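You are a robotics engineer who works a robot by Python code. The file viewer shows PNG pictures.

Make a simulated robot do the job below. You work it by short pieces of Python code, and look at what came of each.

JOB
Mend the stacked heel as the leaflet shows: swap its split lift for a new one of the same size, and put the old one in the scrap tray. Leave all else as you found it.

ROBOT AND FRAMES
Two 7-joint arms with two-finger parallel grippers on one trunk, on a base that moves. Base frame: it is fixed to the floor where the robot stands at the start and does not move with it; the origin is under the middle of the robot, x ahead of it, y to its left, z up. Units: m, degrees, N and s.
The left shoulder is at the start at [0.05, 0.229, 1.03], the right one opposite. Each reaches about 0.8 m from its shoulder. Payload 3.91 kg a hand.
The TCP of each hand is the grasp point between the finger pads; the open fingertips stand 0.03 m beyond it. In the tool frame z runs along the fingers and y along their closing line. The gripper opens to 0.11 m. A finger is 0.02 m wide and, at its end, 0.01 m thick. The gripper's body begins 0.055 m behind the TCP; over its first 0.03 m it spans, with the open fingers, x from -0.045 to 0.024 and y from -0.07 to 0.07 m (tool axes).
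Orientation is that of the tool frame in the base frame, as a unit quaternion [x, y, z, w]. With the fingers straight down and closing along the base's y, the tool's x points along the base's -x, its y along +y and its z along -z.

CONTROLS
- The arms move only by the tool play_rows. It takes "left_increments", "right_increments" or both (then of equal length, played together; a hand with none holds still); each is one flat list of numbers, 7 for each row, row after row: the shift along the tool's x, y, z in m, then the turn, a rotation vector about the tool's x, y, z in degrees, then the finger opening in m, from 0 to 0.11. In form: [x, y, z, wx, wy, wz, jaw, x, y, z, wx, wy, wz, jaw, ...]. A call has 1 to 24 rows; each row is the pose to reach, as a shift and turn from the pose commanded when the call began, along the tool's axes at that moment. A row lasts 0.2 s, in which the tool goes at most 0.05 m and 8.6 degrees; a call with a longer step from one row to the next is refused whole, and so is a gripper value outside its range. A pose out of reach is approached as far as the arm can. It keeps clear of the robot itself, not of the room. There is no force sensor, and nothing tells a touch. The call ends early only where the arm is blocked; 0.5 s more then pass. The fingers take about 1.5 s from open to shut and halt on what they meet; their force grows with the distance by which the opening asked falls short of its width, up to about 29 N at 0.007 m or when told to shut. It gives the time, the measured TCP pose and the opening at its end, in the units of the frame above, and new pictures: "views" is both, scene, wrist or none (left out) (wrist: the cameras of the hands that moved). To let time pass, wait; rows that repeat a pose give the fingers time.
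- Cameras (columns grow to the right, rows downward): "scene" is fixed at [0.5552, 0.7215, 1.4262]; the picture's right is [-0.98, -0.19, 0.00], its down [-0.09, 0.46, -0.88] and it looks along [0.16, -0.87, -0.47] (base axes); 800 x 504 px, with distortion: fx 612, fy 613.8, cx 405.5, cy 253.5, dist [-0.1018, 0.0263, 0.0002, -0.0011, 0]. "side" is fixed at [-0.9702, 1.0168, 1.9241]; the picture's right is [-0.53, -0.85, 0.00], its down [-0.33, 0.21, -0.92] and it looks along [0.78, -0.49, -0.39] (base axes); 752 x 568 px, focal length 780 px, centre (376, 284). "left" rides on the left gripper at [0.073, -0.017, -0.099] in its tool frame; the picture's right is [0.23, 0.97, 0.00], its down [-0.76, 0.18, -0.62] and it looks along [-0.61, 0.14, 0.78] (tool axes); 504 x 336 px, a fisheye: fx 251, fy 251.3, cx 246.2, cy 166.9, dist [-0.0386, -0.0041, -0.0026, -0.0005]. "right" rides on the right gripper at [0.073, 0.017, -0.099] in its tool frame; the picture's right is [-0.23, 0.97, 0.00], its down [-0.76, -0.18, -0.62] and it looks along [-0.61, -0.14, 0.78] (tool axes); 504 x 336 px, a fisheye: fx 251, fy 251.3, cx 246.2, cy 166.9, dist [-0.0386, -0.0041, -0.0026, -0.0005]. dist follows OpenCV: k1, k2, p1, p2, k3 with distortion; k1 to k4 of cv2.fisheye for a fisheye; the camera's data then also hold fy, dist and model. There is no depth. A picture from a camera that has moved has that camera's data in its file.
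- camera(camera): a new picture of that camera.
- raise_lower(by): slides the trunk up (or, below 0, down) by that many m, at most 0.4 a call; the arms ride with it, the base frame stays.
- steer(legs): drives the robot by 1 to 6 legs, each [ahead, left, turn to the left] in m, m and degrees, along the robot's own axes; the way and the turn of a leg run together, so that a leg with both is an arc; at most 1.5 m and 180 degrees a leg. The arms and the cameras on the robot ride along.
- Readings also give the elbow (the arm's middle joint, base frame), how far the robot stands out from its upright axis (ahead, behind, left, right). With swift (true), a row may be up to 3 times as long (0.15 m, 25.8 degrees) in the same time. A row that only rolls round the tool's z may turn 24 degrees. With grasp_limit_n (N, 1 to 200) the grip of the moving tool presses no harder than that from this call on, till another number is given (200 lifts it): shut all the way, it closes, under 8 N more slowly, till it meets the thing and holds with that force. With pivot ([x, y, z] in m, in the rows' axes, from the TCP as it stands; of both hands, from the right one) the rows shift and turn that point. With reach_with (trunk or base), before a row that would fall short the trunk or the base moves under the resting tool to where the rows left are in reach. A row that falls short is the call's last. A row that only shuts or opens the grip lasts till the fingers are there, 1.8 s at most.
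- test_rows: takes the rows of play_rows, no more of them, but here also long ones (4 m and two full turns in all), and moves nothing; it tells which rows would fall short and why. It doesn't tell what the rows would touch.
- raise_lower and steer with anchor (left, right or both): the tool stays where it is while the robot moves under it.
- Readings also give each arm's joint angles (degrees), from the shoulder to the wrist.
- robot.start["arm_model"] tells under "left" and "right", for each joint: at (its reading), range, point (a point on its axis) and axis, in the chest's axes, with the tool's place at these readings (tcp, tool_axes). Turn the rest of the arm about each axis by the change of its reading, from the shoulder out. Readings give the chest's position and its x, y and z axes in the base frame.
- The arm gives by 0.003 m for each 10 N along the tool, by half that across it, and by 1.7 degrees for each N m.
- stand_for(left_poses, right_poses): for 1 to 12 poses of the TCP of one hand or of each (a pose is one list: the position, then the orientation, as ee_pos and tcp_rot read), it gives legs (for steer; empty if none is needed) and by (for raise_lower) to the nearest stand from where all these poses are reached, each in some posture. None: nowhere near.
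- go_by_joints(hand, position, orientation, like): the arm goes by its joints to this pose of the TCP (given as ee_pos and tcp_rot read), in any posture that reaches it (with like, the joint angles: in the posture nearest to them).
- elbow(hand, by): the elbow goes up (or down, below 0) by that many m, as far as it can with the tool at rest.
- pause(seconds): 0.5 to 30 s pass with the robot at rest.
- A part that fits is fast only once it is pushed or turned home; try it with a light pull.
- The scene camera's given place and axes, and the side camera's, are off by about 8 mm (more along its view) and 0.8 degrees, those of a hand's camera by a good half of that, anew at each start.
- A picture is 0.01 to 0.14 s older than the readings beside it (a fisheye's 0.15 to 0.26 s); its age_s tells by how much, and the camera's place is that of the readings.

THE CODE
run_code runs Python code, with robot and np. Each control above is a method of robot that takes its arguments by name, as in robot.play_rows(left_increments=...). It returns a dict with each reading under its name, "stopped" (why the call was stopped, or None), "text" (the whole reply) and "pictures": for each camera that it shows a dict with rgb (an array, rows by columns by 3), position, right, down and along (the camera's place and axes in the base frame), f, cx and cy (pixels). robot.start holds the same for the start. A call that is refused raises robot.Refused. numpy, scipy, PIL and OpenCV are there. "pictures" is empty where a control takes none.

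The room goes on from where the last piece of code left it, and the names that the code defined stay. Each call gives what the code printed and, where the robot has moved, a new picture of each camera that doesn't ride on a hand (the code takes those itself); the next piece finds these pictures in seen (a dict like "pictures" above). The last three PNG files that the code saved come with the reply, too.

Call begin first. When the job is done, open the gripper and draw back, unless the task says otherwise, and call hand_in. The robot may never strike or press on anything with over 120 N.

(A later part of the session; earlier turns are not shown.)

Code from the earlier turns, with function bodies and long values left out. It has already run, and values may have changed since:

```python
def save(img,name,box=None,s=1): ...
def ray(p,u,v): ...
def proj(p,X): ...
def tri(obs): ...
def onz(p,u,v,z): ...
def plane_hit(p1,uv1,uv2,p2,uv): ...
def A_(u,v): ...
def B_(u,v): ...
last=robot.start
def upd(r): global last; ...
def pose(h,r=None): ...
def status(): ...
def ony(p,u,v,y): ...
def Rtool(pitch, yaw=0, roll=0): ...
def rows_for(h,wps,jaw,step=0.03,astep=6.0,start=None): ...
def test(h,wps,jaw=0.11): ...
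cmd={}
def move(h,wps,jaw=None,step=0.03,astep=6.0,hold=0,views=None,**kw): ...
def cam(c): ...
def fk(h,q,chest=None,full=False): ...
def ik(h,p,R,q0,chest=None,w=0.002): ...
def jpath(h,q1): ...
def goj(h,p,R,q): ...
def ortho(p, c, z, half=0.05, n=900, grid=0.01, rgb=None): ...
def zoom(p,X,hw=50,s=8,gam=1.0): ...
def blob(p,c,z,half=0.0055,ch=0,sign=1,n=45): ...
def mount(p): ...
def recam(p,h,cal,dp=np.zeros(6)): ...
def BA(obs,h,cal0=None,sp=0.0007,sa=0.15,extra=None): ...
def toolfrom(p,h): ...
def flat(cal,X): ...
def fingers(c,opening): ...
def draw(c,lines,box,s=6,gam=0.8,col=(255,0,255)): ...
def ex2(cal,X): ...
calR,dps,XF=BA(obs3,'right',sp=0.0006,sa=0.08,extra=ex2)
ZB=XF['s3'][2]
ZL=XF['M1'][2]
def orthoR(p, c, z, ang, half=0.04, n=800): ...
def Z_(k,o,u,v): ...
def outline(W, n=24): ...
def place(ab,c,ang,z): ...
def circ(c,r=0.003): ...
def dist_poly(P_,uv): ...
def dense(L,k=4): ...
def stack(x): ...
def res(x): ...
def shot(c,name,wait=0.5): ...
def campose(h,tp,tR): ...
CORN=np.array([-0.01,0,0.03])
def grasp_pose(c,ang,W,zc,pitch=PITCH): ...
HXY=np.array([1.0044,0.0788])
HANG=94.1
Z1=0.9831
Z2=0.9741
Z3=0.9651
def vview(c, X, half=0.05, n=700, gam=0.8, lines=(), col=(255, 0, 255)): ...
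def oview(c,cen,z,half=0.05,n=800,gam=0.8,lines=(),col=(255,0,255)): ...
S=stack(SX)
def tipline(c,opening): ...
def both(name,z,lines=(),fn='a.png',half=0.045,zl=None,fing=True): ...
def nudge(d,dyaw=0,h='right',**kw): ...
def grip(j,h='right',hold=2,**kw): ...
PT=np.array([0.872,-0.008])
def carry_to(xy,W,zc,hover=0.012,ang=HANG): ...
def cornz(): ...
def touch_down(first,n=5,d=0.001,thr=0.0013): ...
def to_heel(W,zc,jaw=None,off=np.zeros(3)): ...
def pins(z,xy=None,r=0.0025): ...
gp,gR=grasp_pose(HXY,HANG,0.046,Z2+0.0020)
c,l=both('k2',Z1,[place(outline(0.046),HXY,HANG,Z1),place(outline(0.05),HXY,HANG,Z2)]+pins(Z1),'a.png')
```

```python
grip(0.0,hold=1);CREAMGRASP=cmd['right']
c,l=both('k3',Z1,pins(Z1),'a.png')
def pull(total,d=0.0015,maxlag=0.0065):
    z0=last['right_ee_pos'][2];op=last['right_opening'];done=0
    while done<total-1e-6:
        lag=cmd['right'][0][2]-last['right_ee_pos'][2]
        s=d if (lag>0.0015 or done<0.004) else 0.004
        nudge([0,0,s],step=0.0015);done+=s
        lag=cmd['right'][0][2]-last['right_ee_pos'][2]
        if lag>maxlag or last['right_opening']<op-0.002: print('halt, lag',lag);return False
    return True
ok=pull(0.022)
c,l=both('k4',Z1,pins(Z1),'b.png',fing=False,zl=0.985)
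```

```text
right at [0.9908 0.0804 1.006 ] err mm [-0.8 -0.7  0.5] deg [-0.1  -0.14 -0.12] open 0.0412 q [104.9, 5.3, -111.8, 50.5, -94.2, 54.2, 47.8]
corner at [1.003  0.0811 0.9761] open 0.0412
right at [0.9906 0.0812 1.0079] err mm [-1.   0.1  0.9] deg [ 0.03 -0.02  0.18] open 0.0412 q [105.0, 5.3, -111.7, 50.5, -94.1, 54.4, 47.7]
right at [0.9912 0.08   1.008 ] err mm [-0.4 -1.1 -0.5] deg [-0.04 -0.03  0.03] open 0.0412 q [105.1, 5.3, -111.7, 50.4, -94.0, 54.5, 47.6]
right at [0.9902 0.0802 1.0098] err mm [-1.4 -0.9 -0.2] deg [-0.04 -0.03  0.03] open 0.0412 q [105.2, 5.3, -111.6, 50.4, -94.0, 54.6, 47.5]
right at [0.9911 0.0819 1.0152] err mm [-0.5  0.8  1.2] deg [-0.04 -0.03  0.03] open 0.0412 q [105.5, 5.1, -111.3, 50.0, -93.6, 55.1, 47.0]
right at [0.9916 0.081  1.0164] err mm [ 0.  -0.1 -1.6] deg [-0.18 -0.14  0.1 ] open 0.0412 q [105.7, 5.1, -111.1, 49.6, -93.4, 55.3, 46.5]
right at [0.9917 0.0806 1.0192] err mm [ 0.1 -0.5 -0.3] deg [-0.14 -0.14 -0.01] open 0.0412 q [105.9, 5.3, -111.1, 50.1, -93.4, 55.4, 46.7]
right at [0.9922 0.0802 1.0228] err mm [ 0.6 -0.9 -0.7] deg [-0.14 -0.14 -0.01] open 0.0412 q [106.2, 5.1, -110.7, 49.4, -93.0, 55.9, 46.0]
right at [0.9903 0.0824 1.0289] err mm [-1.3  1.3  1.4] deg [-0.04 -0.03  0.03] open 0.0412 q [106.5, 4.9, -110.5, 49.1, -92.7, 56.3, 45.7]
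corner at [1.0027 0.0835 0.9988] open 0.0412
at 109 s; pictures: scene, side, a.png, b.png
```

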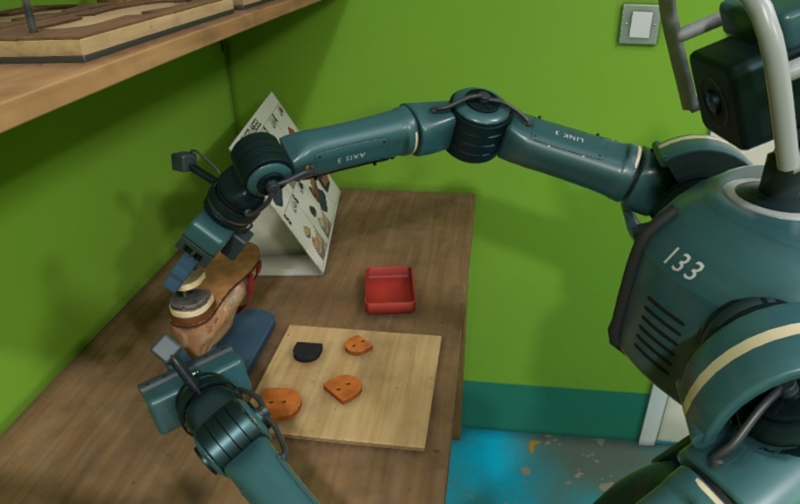

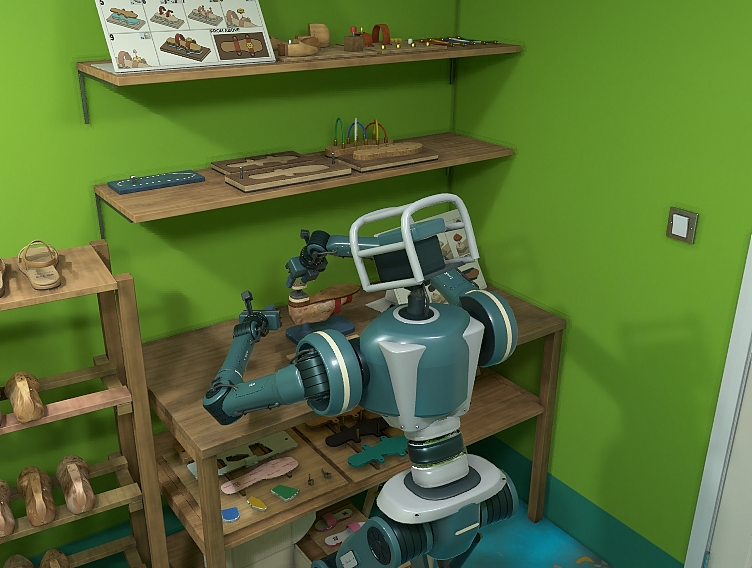

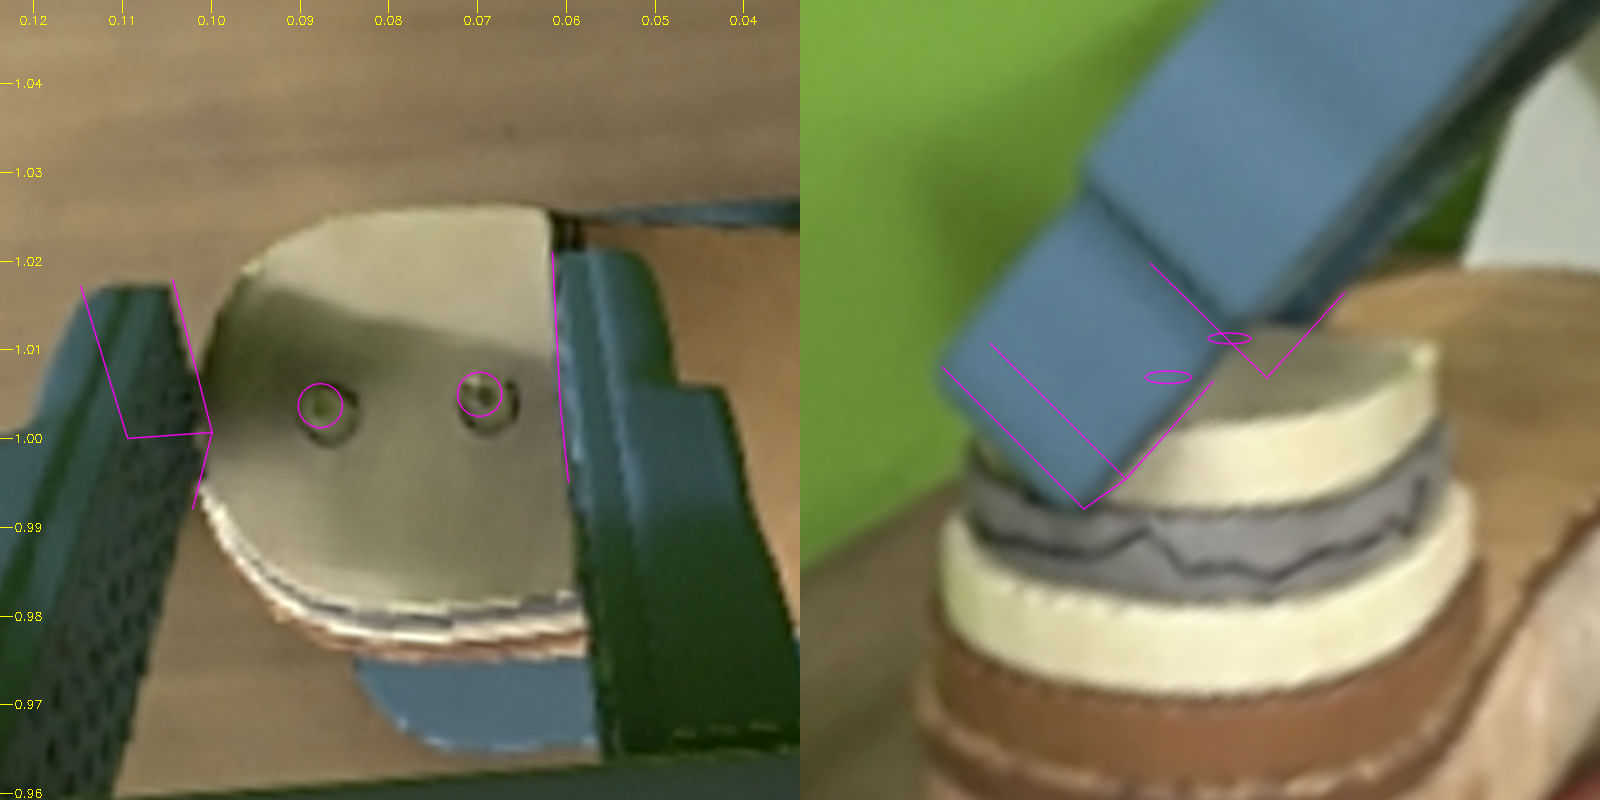

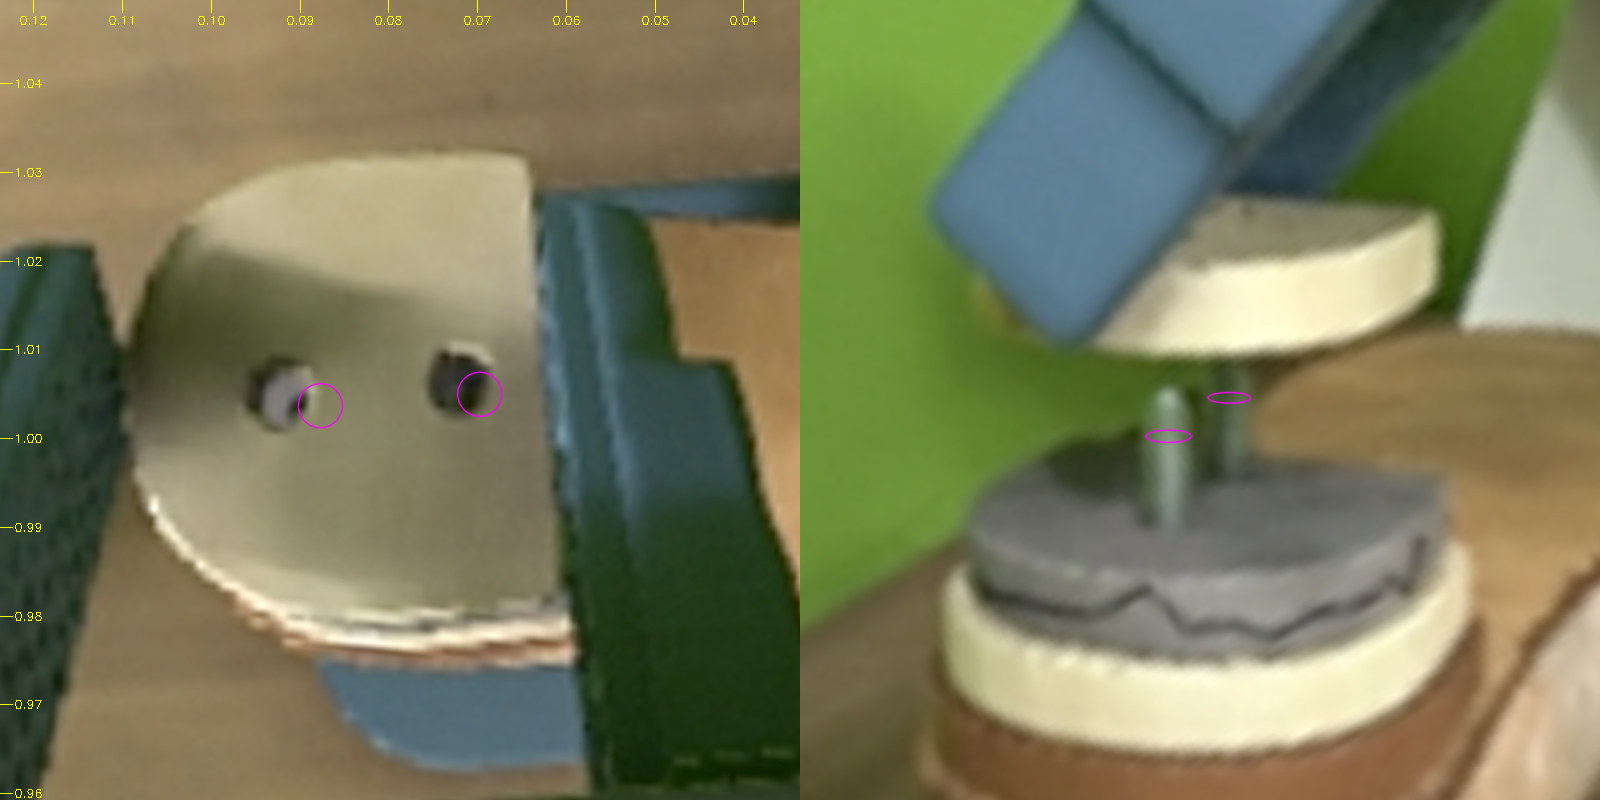

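```python
nudge([0,0,0.02],step=0.008)
PC=np.array([0.718,0.098])
gp,gR=grasp_pose(PC,HANG,0.046,ZB+0.002)
t=test('right',[(np.r_[0.88,0.08,1.05],gR),(np.r_[gp[:2],1.0],gR),(gp,gR)])
if 'every row' in t['text']:
    move('right',[(np.r_[0.88,0.08,1.05],gR),(np.r_[gp[:2],1.0],gR),(gp+[0,0,0.03],gR)],step=0.02)
    move('right',(gp+[0,0,0.004],gR),step=0.008)
    for i in range(3): nudge([0,0,-0.0015]);print(cornz())
```

```text
right at [0.9913 0.0811 1.0485] err mm [-0.3 -0.   1. ] deg [-0.04 -0.03  0.03] open 0.0412 q [107.9, 4.5, -109.3, 47.7, -91.5, 58.2, 43.8]
every row is in reach
right at [0.7052 0.1018 0.8885] err mm [-0.3  1.1 -0. ] deg [-0.14 -0.14 -0.01] open 0.0412 q [113.0, 12.1, -124.2, 123.0, -128.0, 68.2, 120.1]
right at [0.7055 0.1008 0.8633] err mm [0.  0.1 0.8] deg [-0.04 -0.03  0.03] open 0.0412 q [109.1, 11.4, -126.1, 121.8, -132.4, 68.5, 122.0]
right at [0.7052 0.1005 0.8622] err mm [-0.3 -0.2  1.2] deg [-0.14 -0.14 -0.01] open 0.0412 q [108.9, 11.4, -126.2, 121.8, -132.7, 68.6, 122.1]
[0.7169 0.1013 0.8328]
right at [0.7047 0.0992 0.8607] err mm [-0.8 -1.5  1.2] deg [-0.14 -0.14 -0.01] open 0.0412 q [108.7, 11.3, -126.4, 121.7, -132.9, 68.6, 122.3]
[0.7164 0.1    0.8313]
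right at [0.7047 0.0993 0.8606] err mm [-0.8 -1.4  2.6] deg [-0.14 -0.14 -0.01] open 0.0412 q [108.6, 11.3, -126.4, 121.7, -133.0, 68.6, 122.3]
[0.7164 0.1001 0.8312]
at 117 s; pictures: scene, side
```

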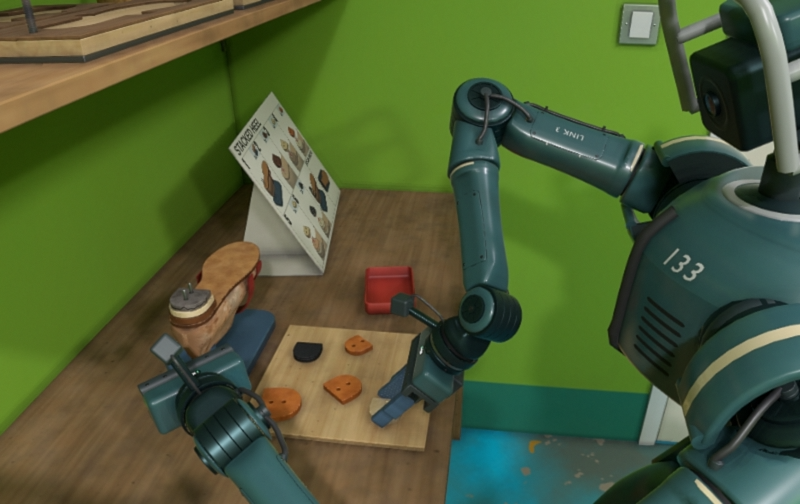

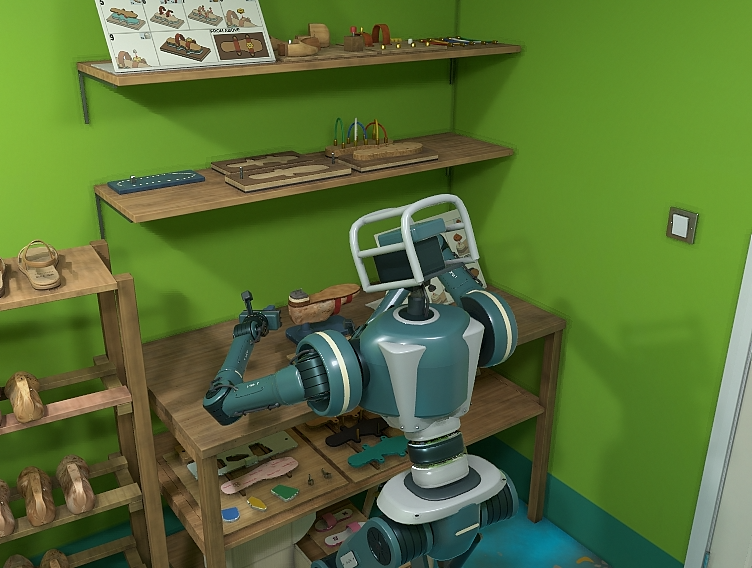

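```python
nudge([0,0,0.001]);CREAMPUT=cmd['right']
grip(0.060)
c=shot('right','p3');save(oview(c,PC,ZB+0.009,0.05,lines=[place(outline(0.046),PC,HANG,ZB+0.009)]),'b.png')
nudge([0,0,0.03],step=0.01)
to_heel(0.05,Z2+0.010,jaw=0.066,off=np.array([-0.0003,-0.0004,0]))
c,l=both('m1',Z2,[place(outline(0.05),HXY,HANG,Z2)]+pins(Z2),'a.png')
```

```text
right at [0.7047 0.0993 0.8606] err mm [-0.8 -1.4  1.6] deg [-0.14 -0.14 -0.01] open 0.0412 q [108.6, 11.3, -126.3, 121.7, -133.0, 68.6, 122.2]
right at [0.7047 0.0993 0.8606] err mm [-0.8 -1.4  1.6] deg [-0.14 -0.14 -0.01] open 0.0605 q [108.6, 11.3, -126.3, 121.7, -132.9, 68.6, 122.2]
right at [0.7061 0.0998 0.8904] err mm [ 0.6 -0.9  1.4] deg [-0.14 -0.14 -0.01] open 0.0605 q [112.8, 12.5, -123.9, 123.2, -128.0, 68.5, 119.8]
right at [0.9929 0.0811 1.0496] err mm [ 1.4 -0.3 -0.4] deg [-0.11  0.08 -0.11] open 0.0663 q [108.4, 4.2, -110.4, 47.2, -90.0, 57.9, 43.3]
right at [0.9915 0.0815 1.0136] err mm [-0.   0.1  0.1] deg [-0.04 -0.13  0.03] open 0.0663 q [105.7, 4.8, -112.2, 49.6, -92.8, 54.6, 46.8]
corner at [1.0033 0.0829 0.9845] open 0.0663
at 126 s; pictures: scene, side, b.png, a.png
```

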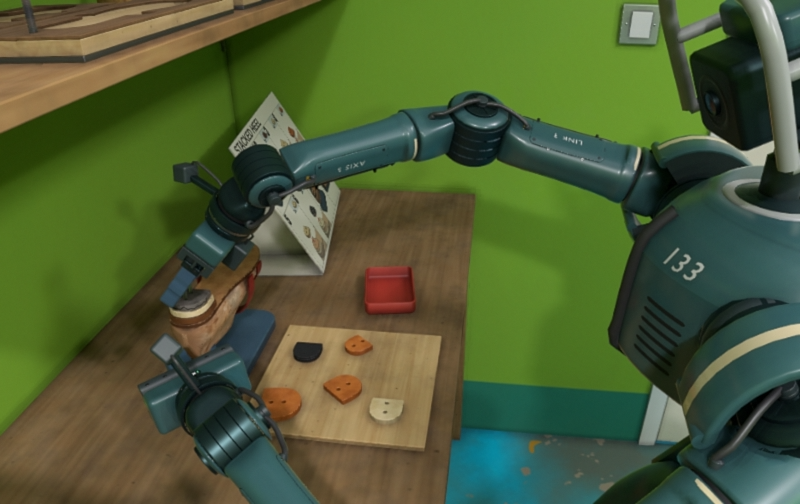

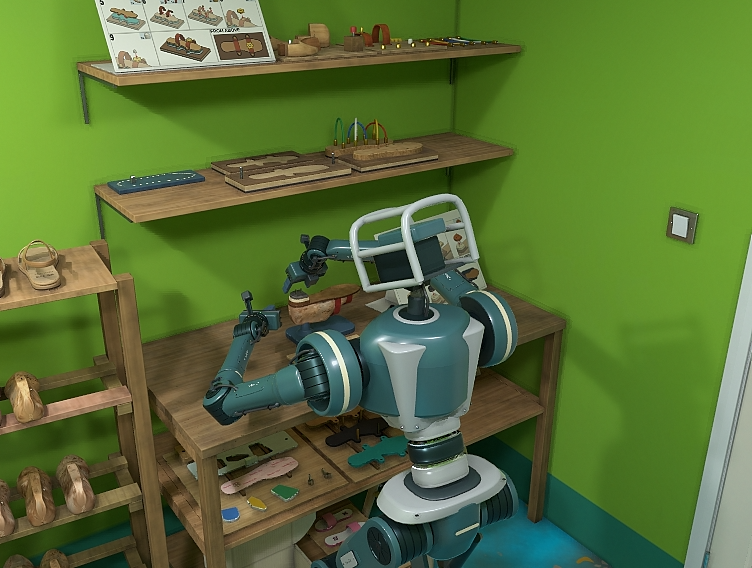

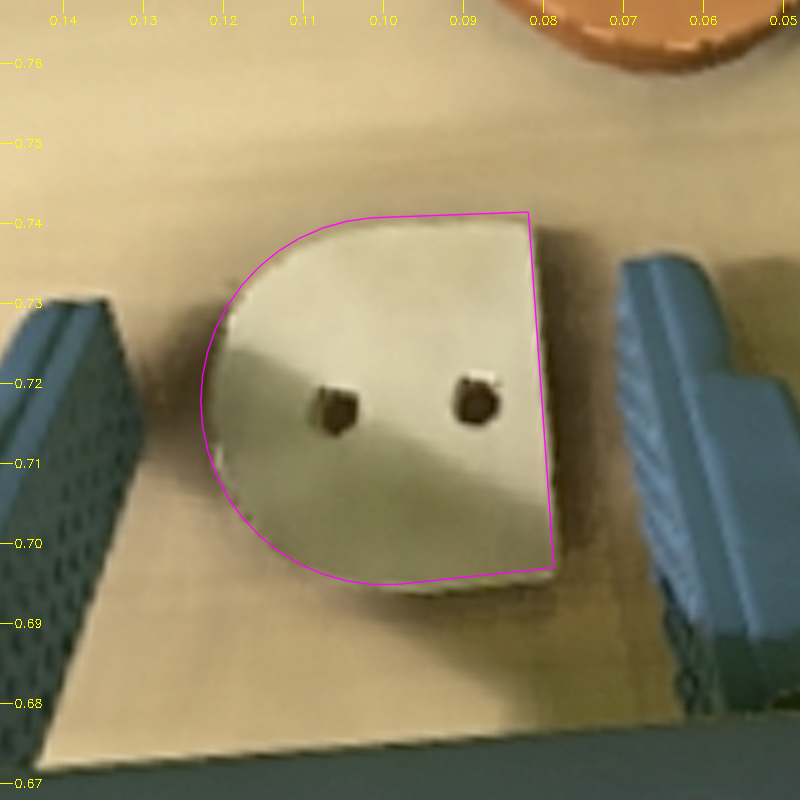

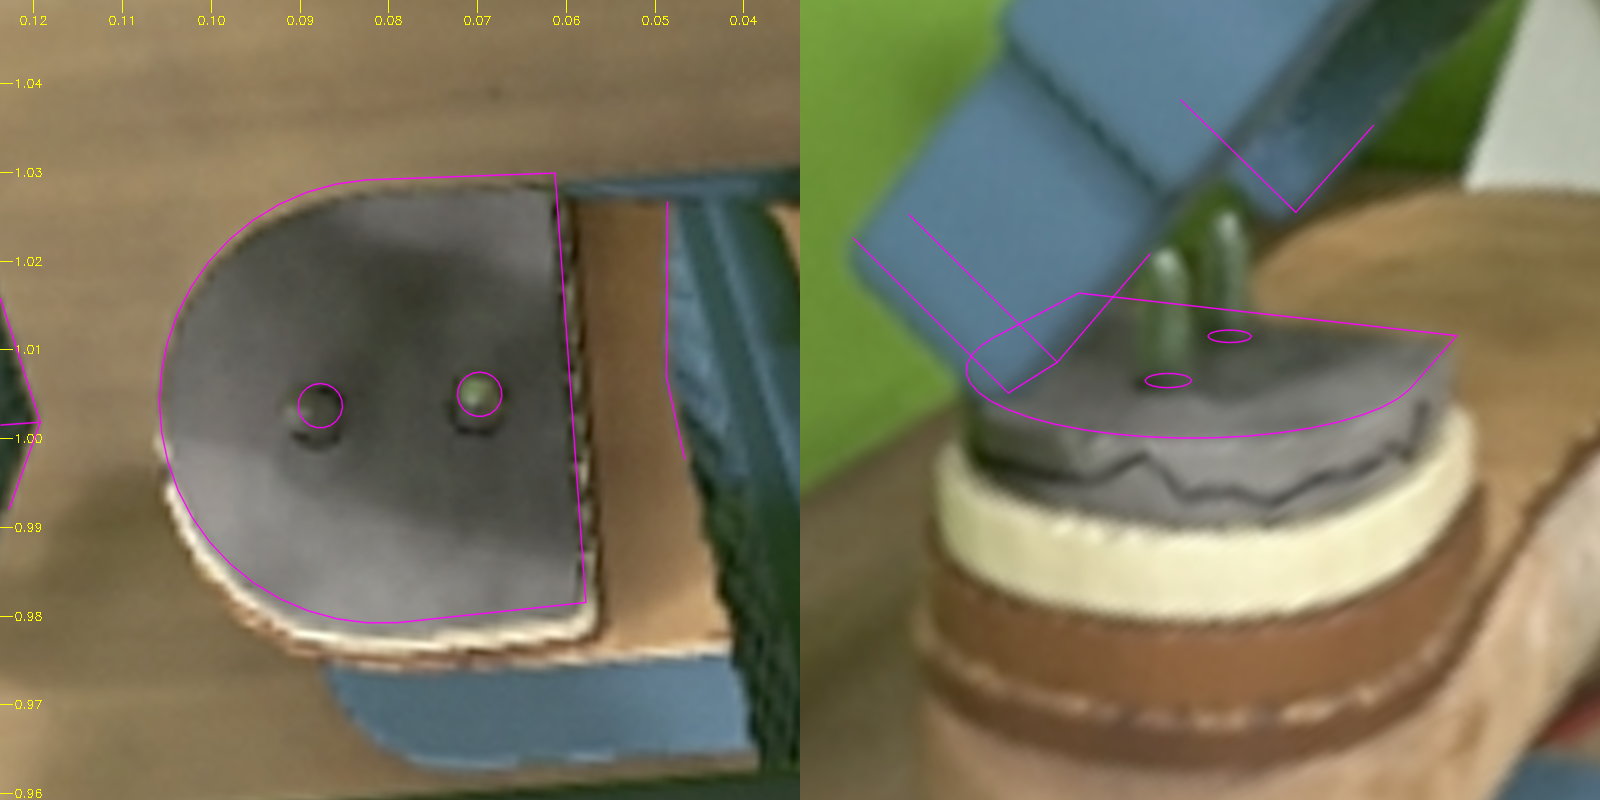

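```python
HXY=np.array([1.0032,0.0786])
gp,gR=grasp_pose(HXY,HANG,0.05,Z3+0.0022)
move('right',(gp+[0.0003,0.0,0],gR),step=0.005)
grip(0.054)
c,l=both('m2',Z2,[place(outline(0.05),HXY,HANG,Z2),place(outline(0.054),HXY,HANG,Z3)]+pins(Z2),'a.png')
```

```text
right at [0.9913 0.0808 0.9967] err mm [ 0.4 -0.8 -0. ] deg [-0.04 -0.13  0.03] open 0.0663 q [105.6, 4.7, -115.2, 50.6, -91.8, 52.2, 48.4]
right at [0.9922 0.0815 0.997 ] err mm [ 1.3 -0.1  0.3] deg [-0.04 -0.13  0.03] open 0.0542 q [105.7, 4.9, -115.2, 51.0, -92.0, 52.2, 48.7]
corner at [1.0036 0.0828 0.9666] open 0.0542
at 129 s; pictures: scene, side, a.png
```

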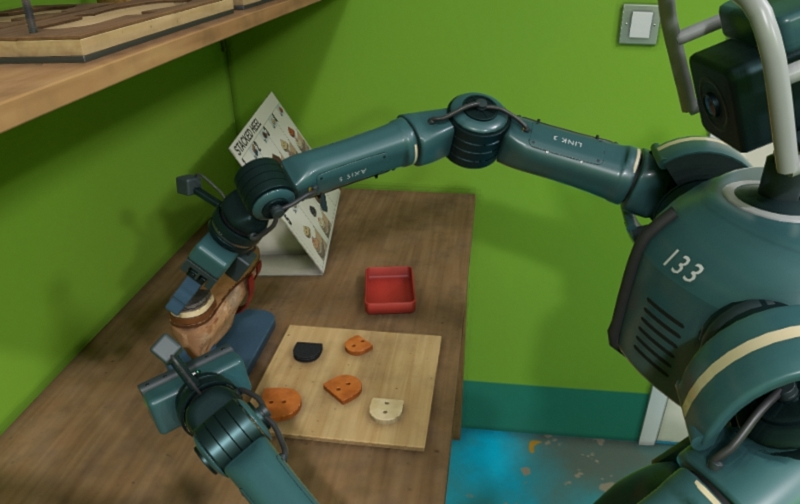

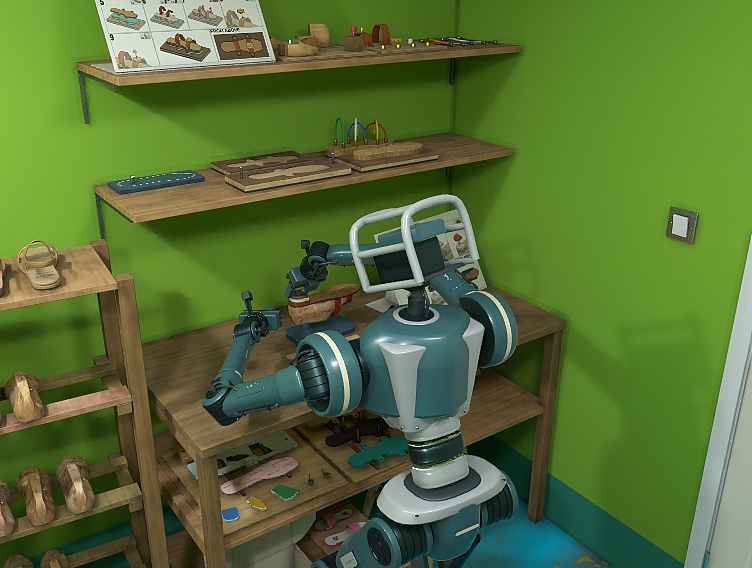

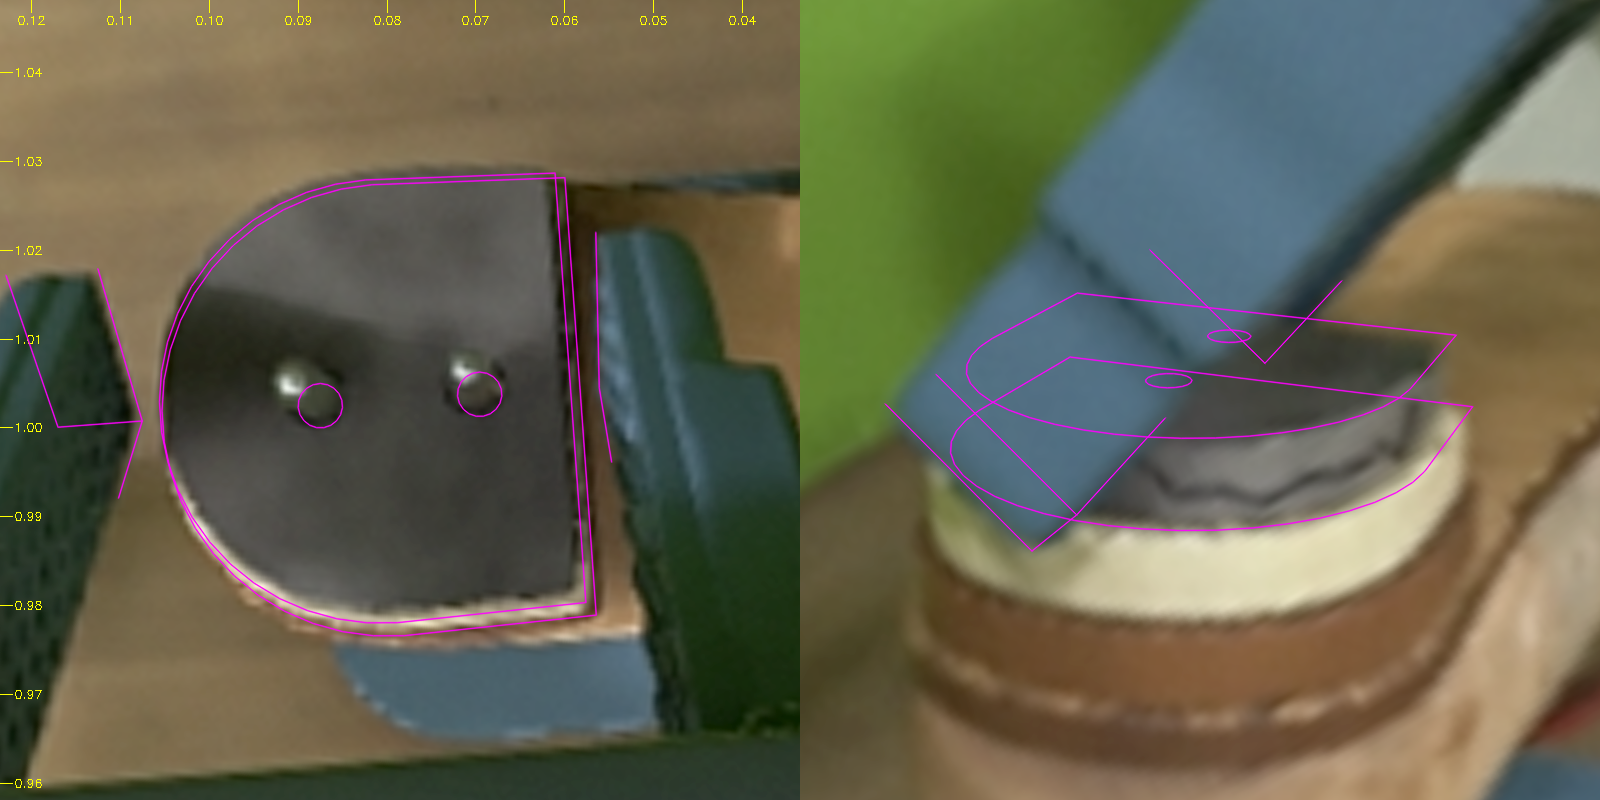

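```python
nudge([0,0.0004,0])
grip(0.0,hold=1);GREYGRASP=cmd['right']
c,l=both('m3',Z2,pins(Z2),'a.png')
ok=pull(0.029)
c,l=both('m4',Z2,pins(Z1),'b.png',fing=False,zl=0.985)
```

```text
right at [0.9918 0.081  0.9974] err mm [ 0.9 -1.   0.7] deg [ 0.03 -0.02  0.18] open 0.0542 q [105.5, 4.7, -115.1, 50.5, -91.8, 52.2, 48.3]
right at [0.9917 0.0811 0.9973] err mm [ 0.8 -0.9  0.6] deg [ 0.03 -0.02  0.18] open 0.045 q [105.5, 4.7, -115.1, 50.5, -91.8, 52.3, 48.3]
corner at [1.0036 0.0827 0.9674] open 0.045
right at [0.9918 0.0822 0.9986] err mm [0.9 0.2 0.4] deg [ 0.03 -0.02  0.18] open 0.045 q [105.6, 4.7, -115.1, 50.5, -91.8, 52.3, 48.2]
right at [0.991  0.0827 0.9989] err mm [ 0.1  0.7 -0.8] deg [-0.15 -0.03 -0.01] open 0.045 q [105.7, 4.5, -115.0, 50.3, -91.7, 52.6, 48.1]
right at [0.9911 0.0821 1.0006] err mm [ 0.2  0.1 -0.6] deg [ 0.03 -0.13  0.18] open 0.045 q [105.9, 4.7, -115.0, 50.7, -91.8, 52.5, 48.3]
right at [0.9912 0.0832 1.0052] err mm [ 0.3  1.2 -0. ] deg [ 0.03 -0.13  0.18] open 0.045 q [106.2, 4.6, -114.6, 50.2, -91.3, 53.1, 47.6]
right at [0.9906 0.0821 1.0098] err mm [-0.3  0.1  0.6] deg [ 0.03 -0.13  0.18] open 0.045 q [106.6, 4.6, -114.3, 49.9, -91.0, 53.5, 47.1]
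right at [0.991  0.0817 1.0131] err mm [ 0.1 -0.3 -0.1] deg [ 0.03 -0.13  0.18] open 0.045 q [106.8, 4.5, -114.1, 49.7, -90.8, 53.9, 46.8]
right at [0.9919 0.0829 1.017 ] err mm [ 1.   0.9 -0.2] deg [ 0.03 -0.13  0.18] open 0.045 q [107.0, 4.5, -113.8, 49.5, -90.5, 54.2, 46.4]
right at [0.9913 0.0811 1.0222] err mm [ 0.4 -0.9  1. ] deg [ 0.03 -0.13  0.18] open 0.045 q [107.3, 4.4, -113.6, 49.3, -90.3, 54.6, 46.1]
right at [0.992  0.0808 1.0263] err mm [ 1.1 -1.2  1.1] deg [ 0.03 -0.13  0.18] open 0.045 q [107.7, 4.5, -113.4, 49.2, -90.0, 55.0, 45.7]
right at [0.9906 0.0817 1.0299] err mm [-0.3 -0.3  0.7] deg [ 0.03 -0.13  0.18] open 0.045 q [107.9, 4.3, -113.1, 48.8, -89.8, 55.4, 45.4]
corner at [1.0024 0.0831 1.0003] open 0.045
at 139 s; pictures: scene, side, a.png, b.png
```

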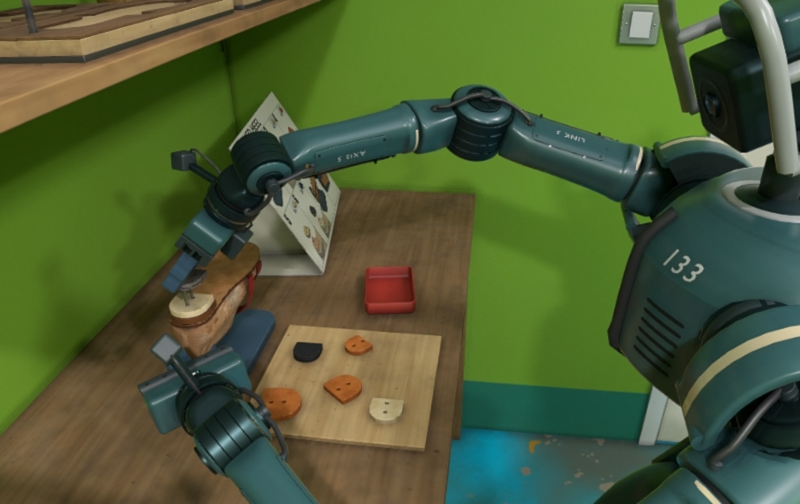

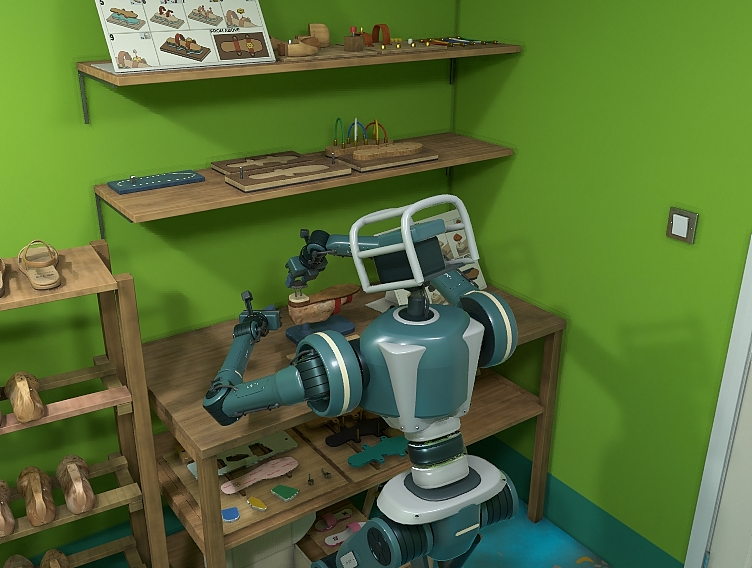

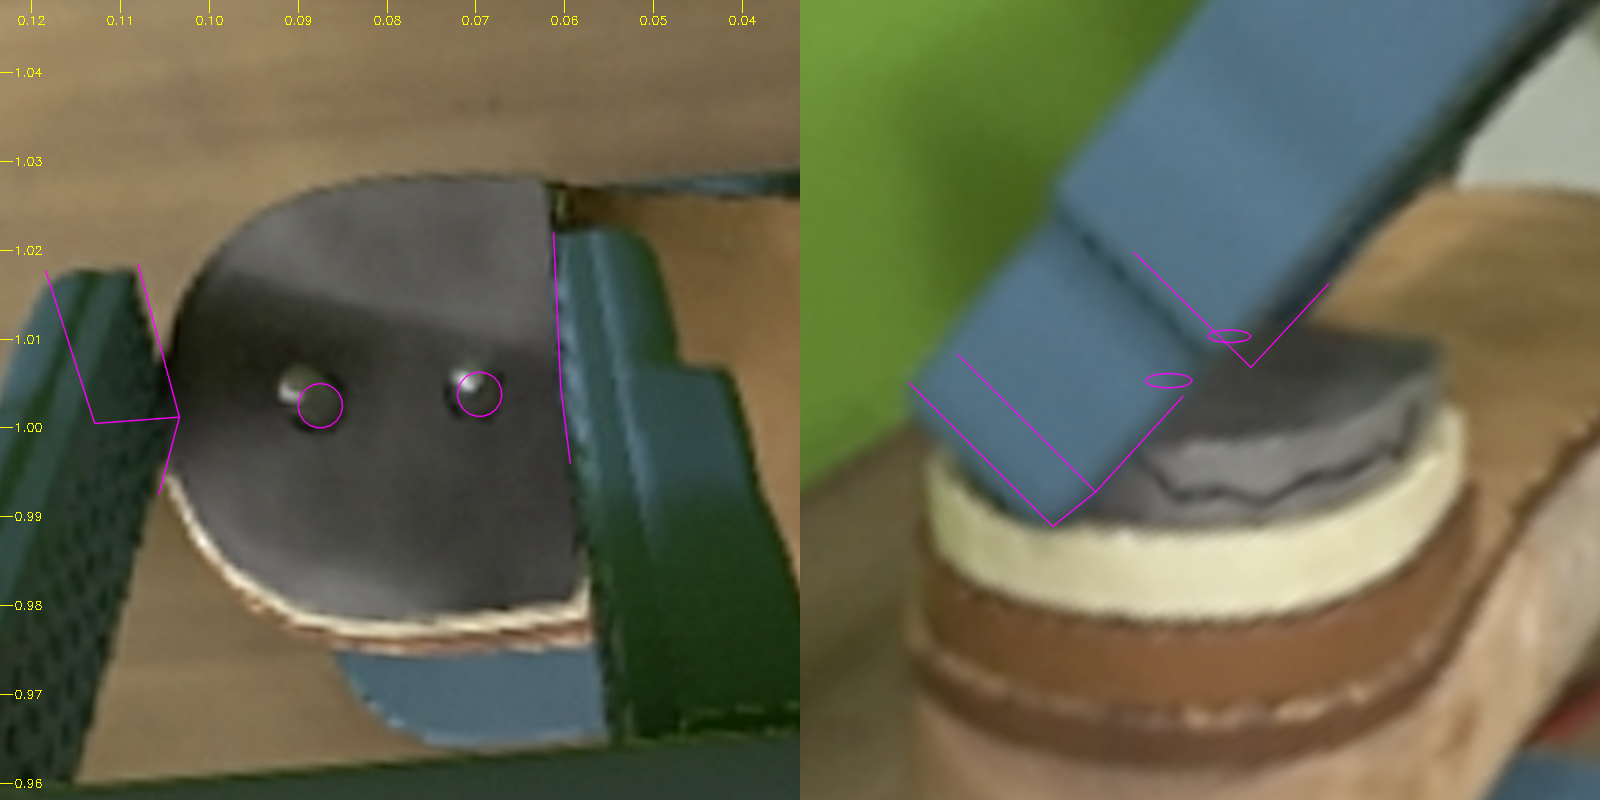

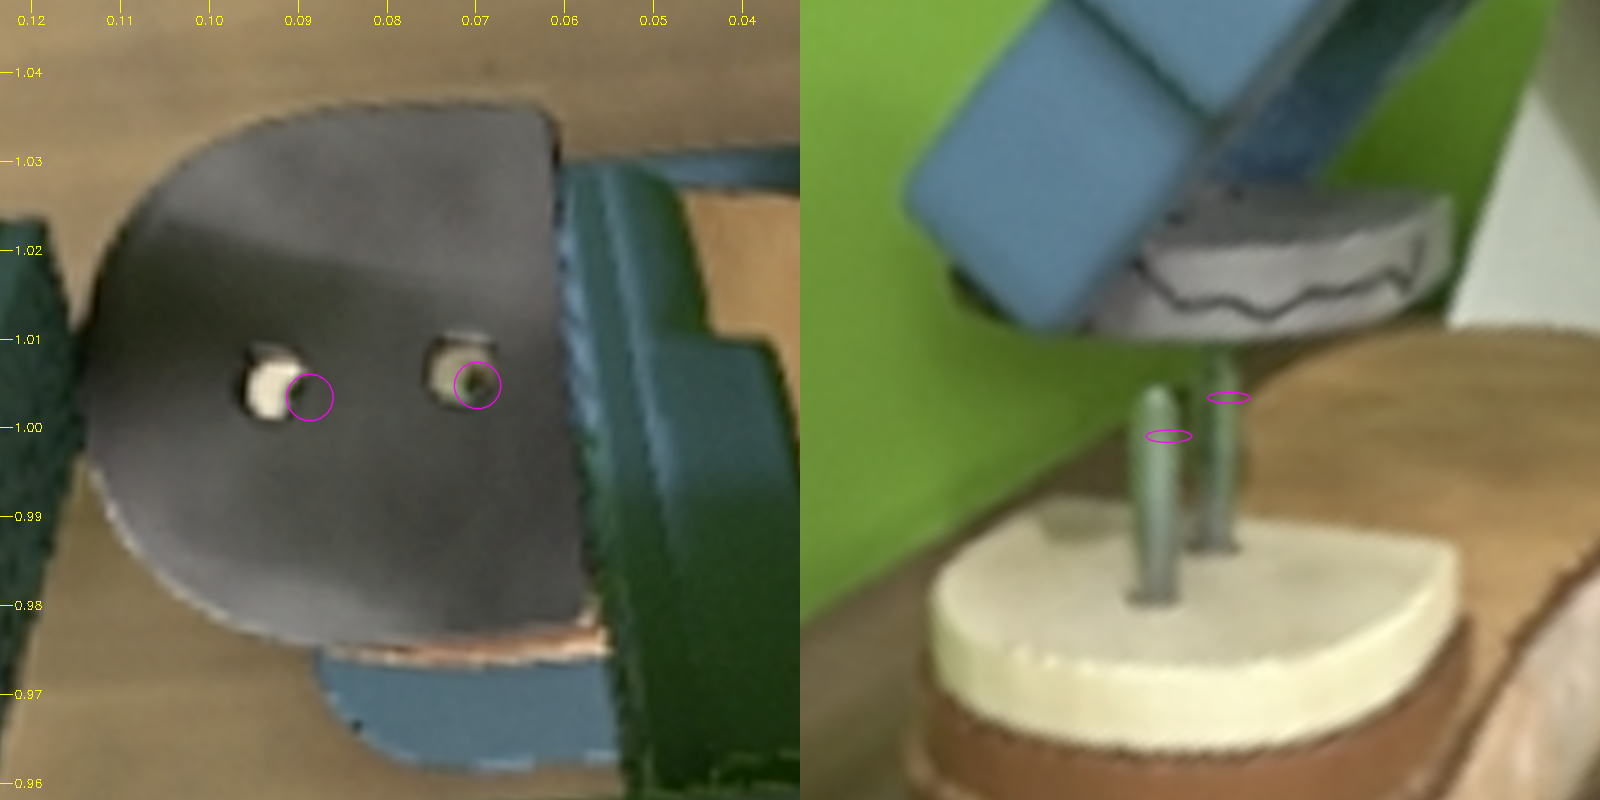

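```python
nudge([0,0,0.02],step=0.008)
PG=np.array([0.715,-0.012])
gp,gR=grasp_pose(PG,HANG,0.05,ZB+0.0028)
t=test('right',[(np.r_[0.88,0.06,1.05],gR),(np.r_[gp[:2],1.0],gR),(gp,gR)])
if 'every row' in t['text']:
    move('right',[(np.r_[0.88,0.06,1.05],gR),(np.r_[gp[:2],1.0],gR),(gp+[0,0,0.03],gR)],step=0.02)
    move('right',(gp+[0,0,0.004],gR),step=0.008)
    for i in range(3): nudge([0,0,-0.0015]);print(cornz())
```

```text
right at [0.991  0.0834 1.0491] err mm [ 0.1  1.4 -0.1] deg [-0.04 -0.13  0.03] open 0.045 q [109.1, 3.7, -111.9, 47.1, -88.6, 57.3, 43.4]
every row is in reach
right at [ 0.7022 -0.0097  0.8896] err mm [-0.2 -0.7  0.3] deg [-0.08 -0.03  0.14] open 0.045 q [111.0, 38.7, -127.4, 134.9, -139.1, 67.7, 107.7]
right at [ 0.7024 -0.0102  0.8633] err mm [-0.  -1.2 -0. ] deg [-0.08 -0.03  0.14] open 0.045 q [104.2, 39.3, -126.0, 133.3, -144.3, 69.3, 107.5]
right at [ 0.7033 -0.0097  0.8619] err mm [ 0.9 -0.7  0.1] deg [-0.08 -0.03  0.14] open 0.045 q [104.1, 39.3, -126.1, 133.3, -144.5, 69.2, 107.6]
[ 0.7149 -0.0089  0.8325]
right at [ 0.7025 -0.0103  0.8602] err mm [ 0.1 -1.3 -0.1] deg [-0.08 -0.03  0.14] open 0.045 q [103.9, 39.2, -126.2, 133.2, -144.7, 69.2, 107.6]
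[ 0.7141 -0.0095  0.8308]
right at [ 0.7035 -0.0113  0.8599] err mm [ 1.1 -2.3  1.1] deg [-0.08 -0.03  0.14] open 0.045 q [103.6, 39.2, -126.2, 133.1, -145.0, 69.2, 107.7]
[ 0.7151 -0.0105  0.8305]
at 148 s; pictures: scene, side
```

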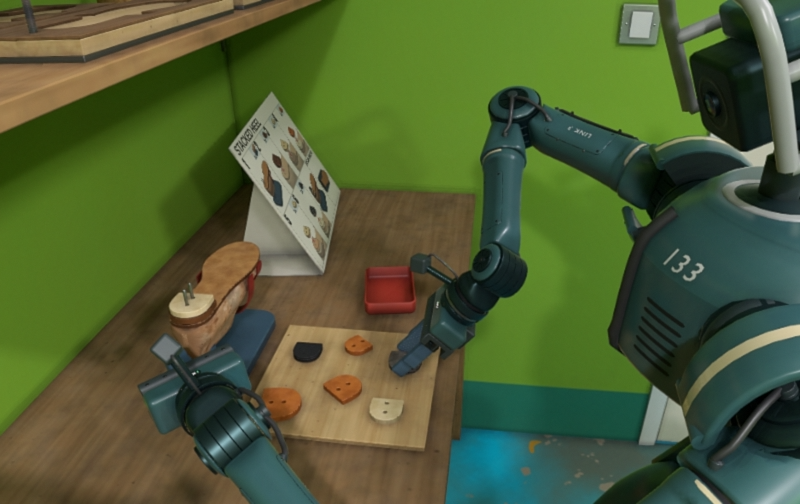

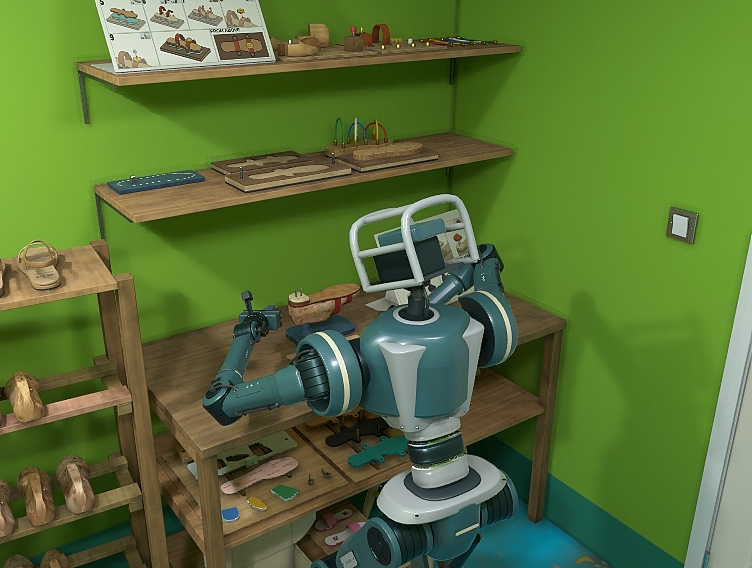

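```python
nudge([0,0,0.0007]);GREYPUT=cmd['right']
grip(0.064)
nudge([0,0,0.03],step=0.01)
move('right',([0.73,0.03,0.93],Rtool(35,10,180)),jaw=0.11,step=0.02)
c=shot('right','cmp')
MXY=(XF['M1'][:2]+XF['M2'][:2])/2;MANG=233.5
save(oview(c,(0.755,0.03),ZB+0.009,0.1,n=1000,lines=[place(outline(0.05),PG,HANG,ZB+0.009),place(outline(0.05),MXY,MANG,ZB+0.009)]),'a.png')
def vert_pose(c_,ang,W,ztip):
    R=Rtool(0,ang-90,180);g=place([[0.0785*W,0]],c_,ang,ztip)[0];return g+[0,0,0.03],R
vp,vR=vert_pose(MXY,MANG,0.05,ZB+0.0025)
vp2,vR2=vert_pose(MXY+[0.002,-0.01],HANG,0.05,ZB+0.0025)
Rm=Rtool(0,75,180)
t=test('right',[(vp+[0,0,0.06],Rm),(vp+[0,0,0.06],vR),(vp,vR),(vp+[0,0,0.02],vR),(vp+[0,0,0.02],Rm),(vp2+[0,0,0.02],vR2),(vp2,vR2)])
```

```text
right at [ 0.7018 -0.0092  0.8606] err mm [-0.6 -0.2  1.1] deg [-0.08 -0.03  0.14] open 0.045 q [103.5, 39.0, -126.1, 133.1, -145.0, 69.4, 107.9]
right at [ 0.7026 -0.0103  0.8603] err mm [ 0.2 -1.3  0.8] deg [-0.08 -0.03  0.14] open 0.0641 q [103.7, 39.0, -126.0, 133.2, -144.8, 69.4, 107.7]
right at [ 0.7015 -0.0094  0.8905] err mm [-0.9 -0.4  1. ] deg [-0.08 -0.03  0.14] open 0.0641 q [108.1, 40.2, -124.1, 135.0, -139.2, 69.7, 105.4]
right at [0.7294 0.0286 0.9313] err mm [-0.6 -1.4  1.3] deg [-0.07 -0.17  0.19] open 0.1099 q [114.3, 35.0, -118.7, 125.9, -119.9, 62.7, 90.8]
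every row is in reach
at 153 s; pictures: scene, side, a.png
```

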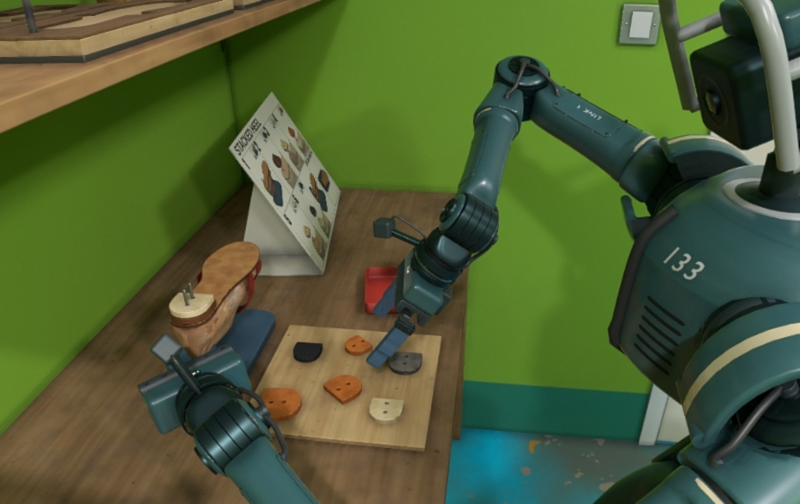

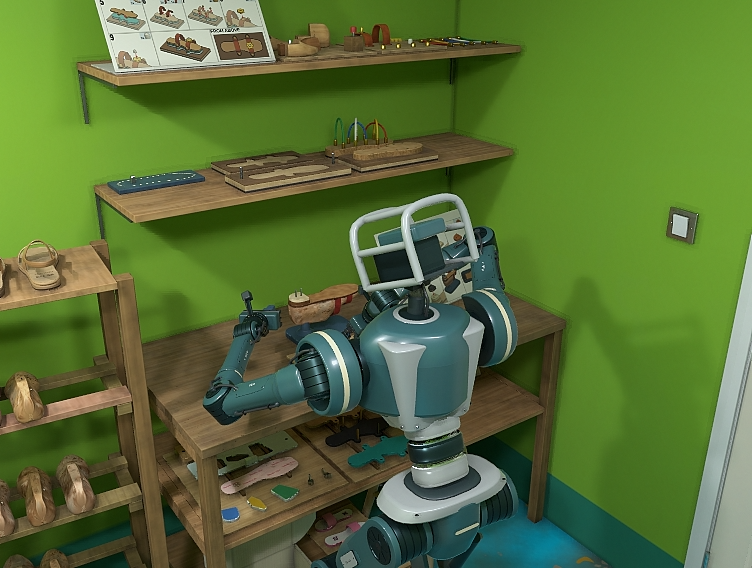

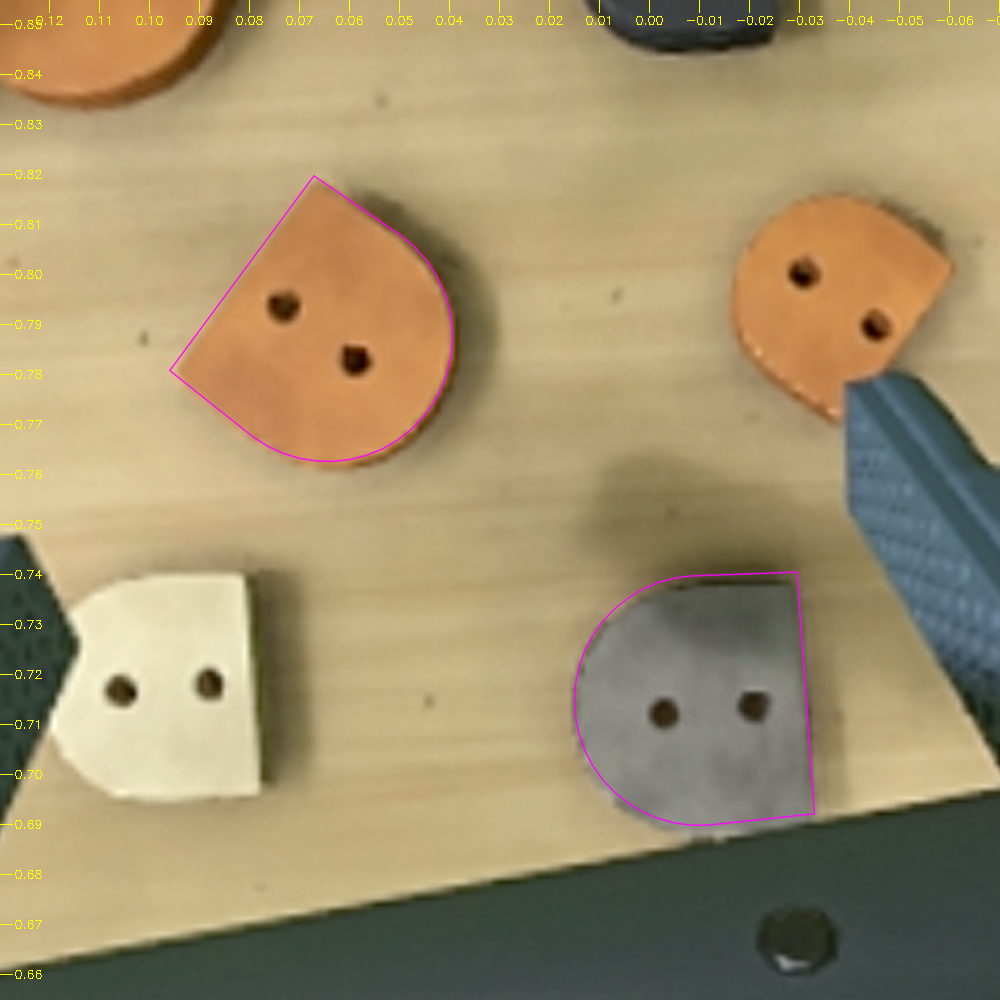

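```python
move('right',[(vp+[0,0,0.06],Rm),(vp+[0,0,0.06],vR)],jaw=0.062,step=0.02,astep=8)
move('right',(vp+[0,0,0.012],vR),step=0.01)
c=shot('right','n1')
def holes(c,xy,ang,z):
    H=[blob(c,X,z) for X in place([[0.009,0],[-0.009,0]],xy,ang,z)]
    d=H[0][0]-H[1][0];m=(H[0][0]+H[1][0])/2
    print('holes mid',m,'ang',round(np.degrees(np.arctan2(d[1],d[0]))%360,2),'spacing',round(np.linalg.norm(d)*1000,2),'contrast',H[0][1],H[1][1])
    return m[:2],np.degrees(np.arctan2(d[1],d[0]))%360
m,a=holes(c,MXY,MANG,ZL)
print('tool',c['tool'][0],'ideal',vert_pose(m,a,0.05,0.84)[0])
save(oview(c,MXY,ZL,0.06,lines=[place(outline(0.05),m,a,ZL)]+fingers(c,0.062)),'a.png')
```

```text
right at [0.7868 0.0628 0.922 ] err mm [ 0.2 -0.2  2.4] deg [-0.11  0.04  0.14] open 0.0615 q [102.7, 19.1, -106.7, 82.5, -76.3, 79.6, -83.0]
right at [0.7867 0.0632 0.8731] err mm [0.1 0.2 1.5] deg [-0.11  0.04  0.14] open 0.0615 q [99.1, 18.2, -110.1, 81.9, -78.7, 74.5, -82.8]
holes mid [0.7896 0.0659 0.8356] ang 233.81 spacing 18.01 contrast 160.0 143.0
tool [0.7871 0.0634 0.8726] ideal [0.7873 0.0628 0.87  ]
at 159 s; pictures: scene, side, a.png
```

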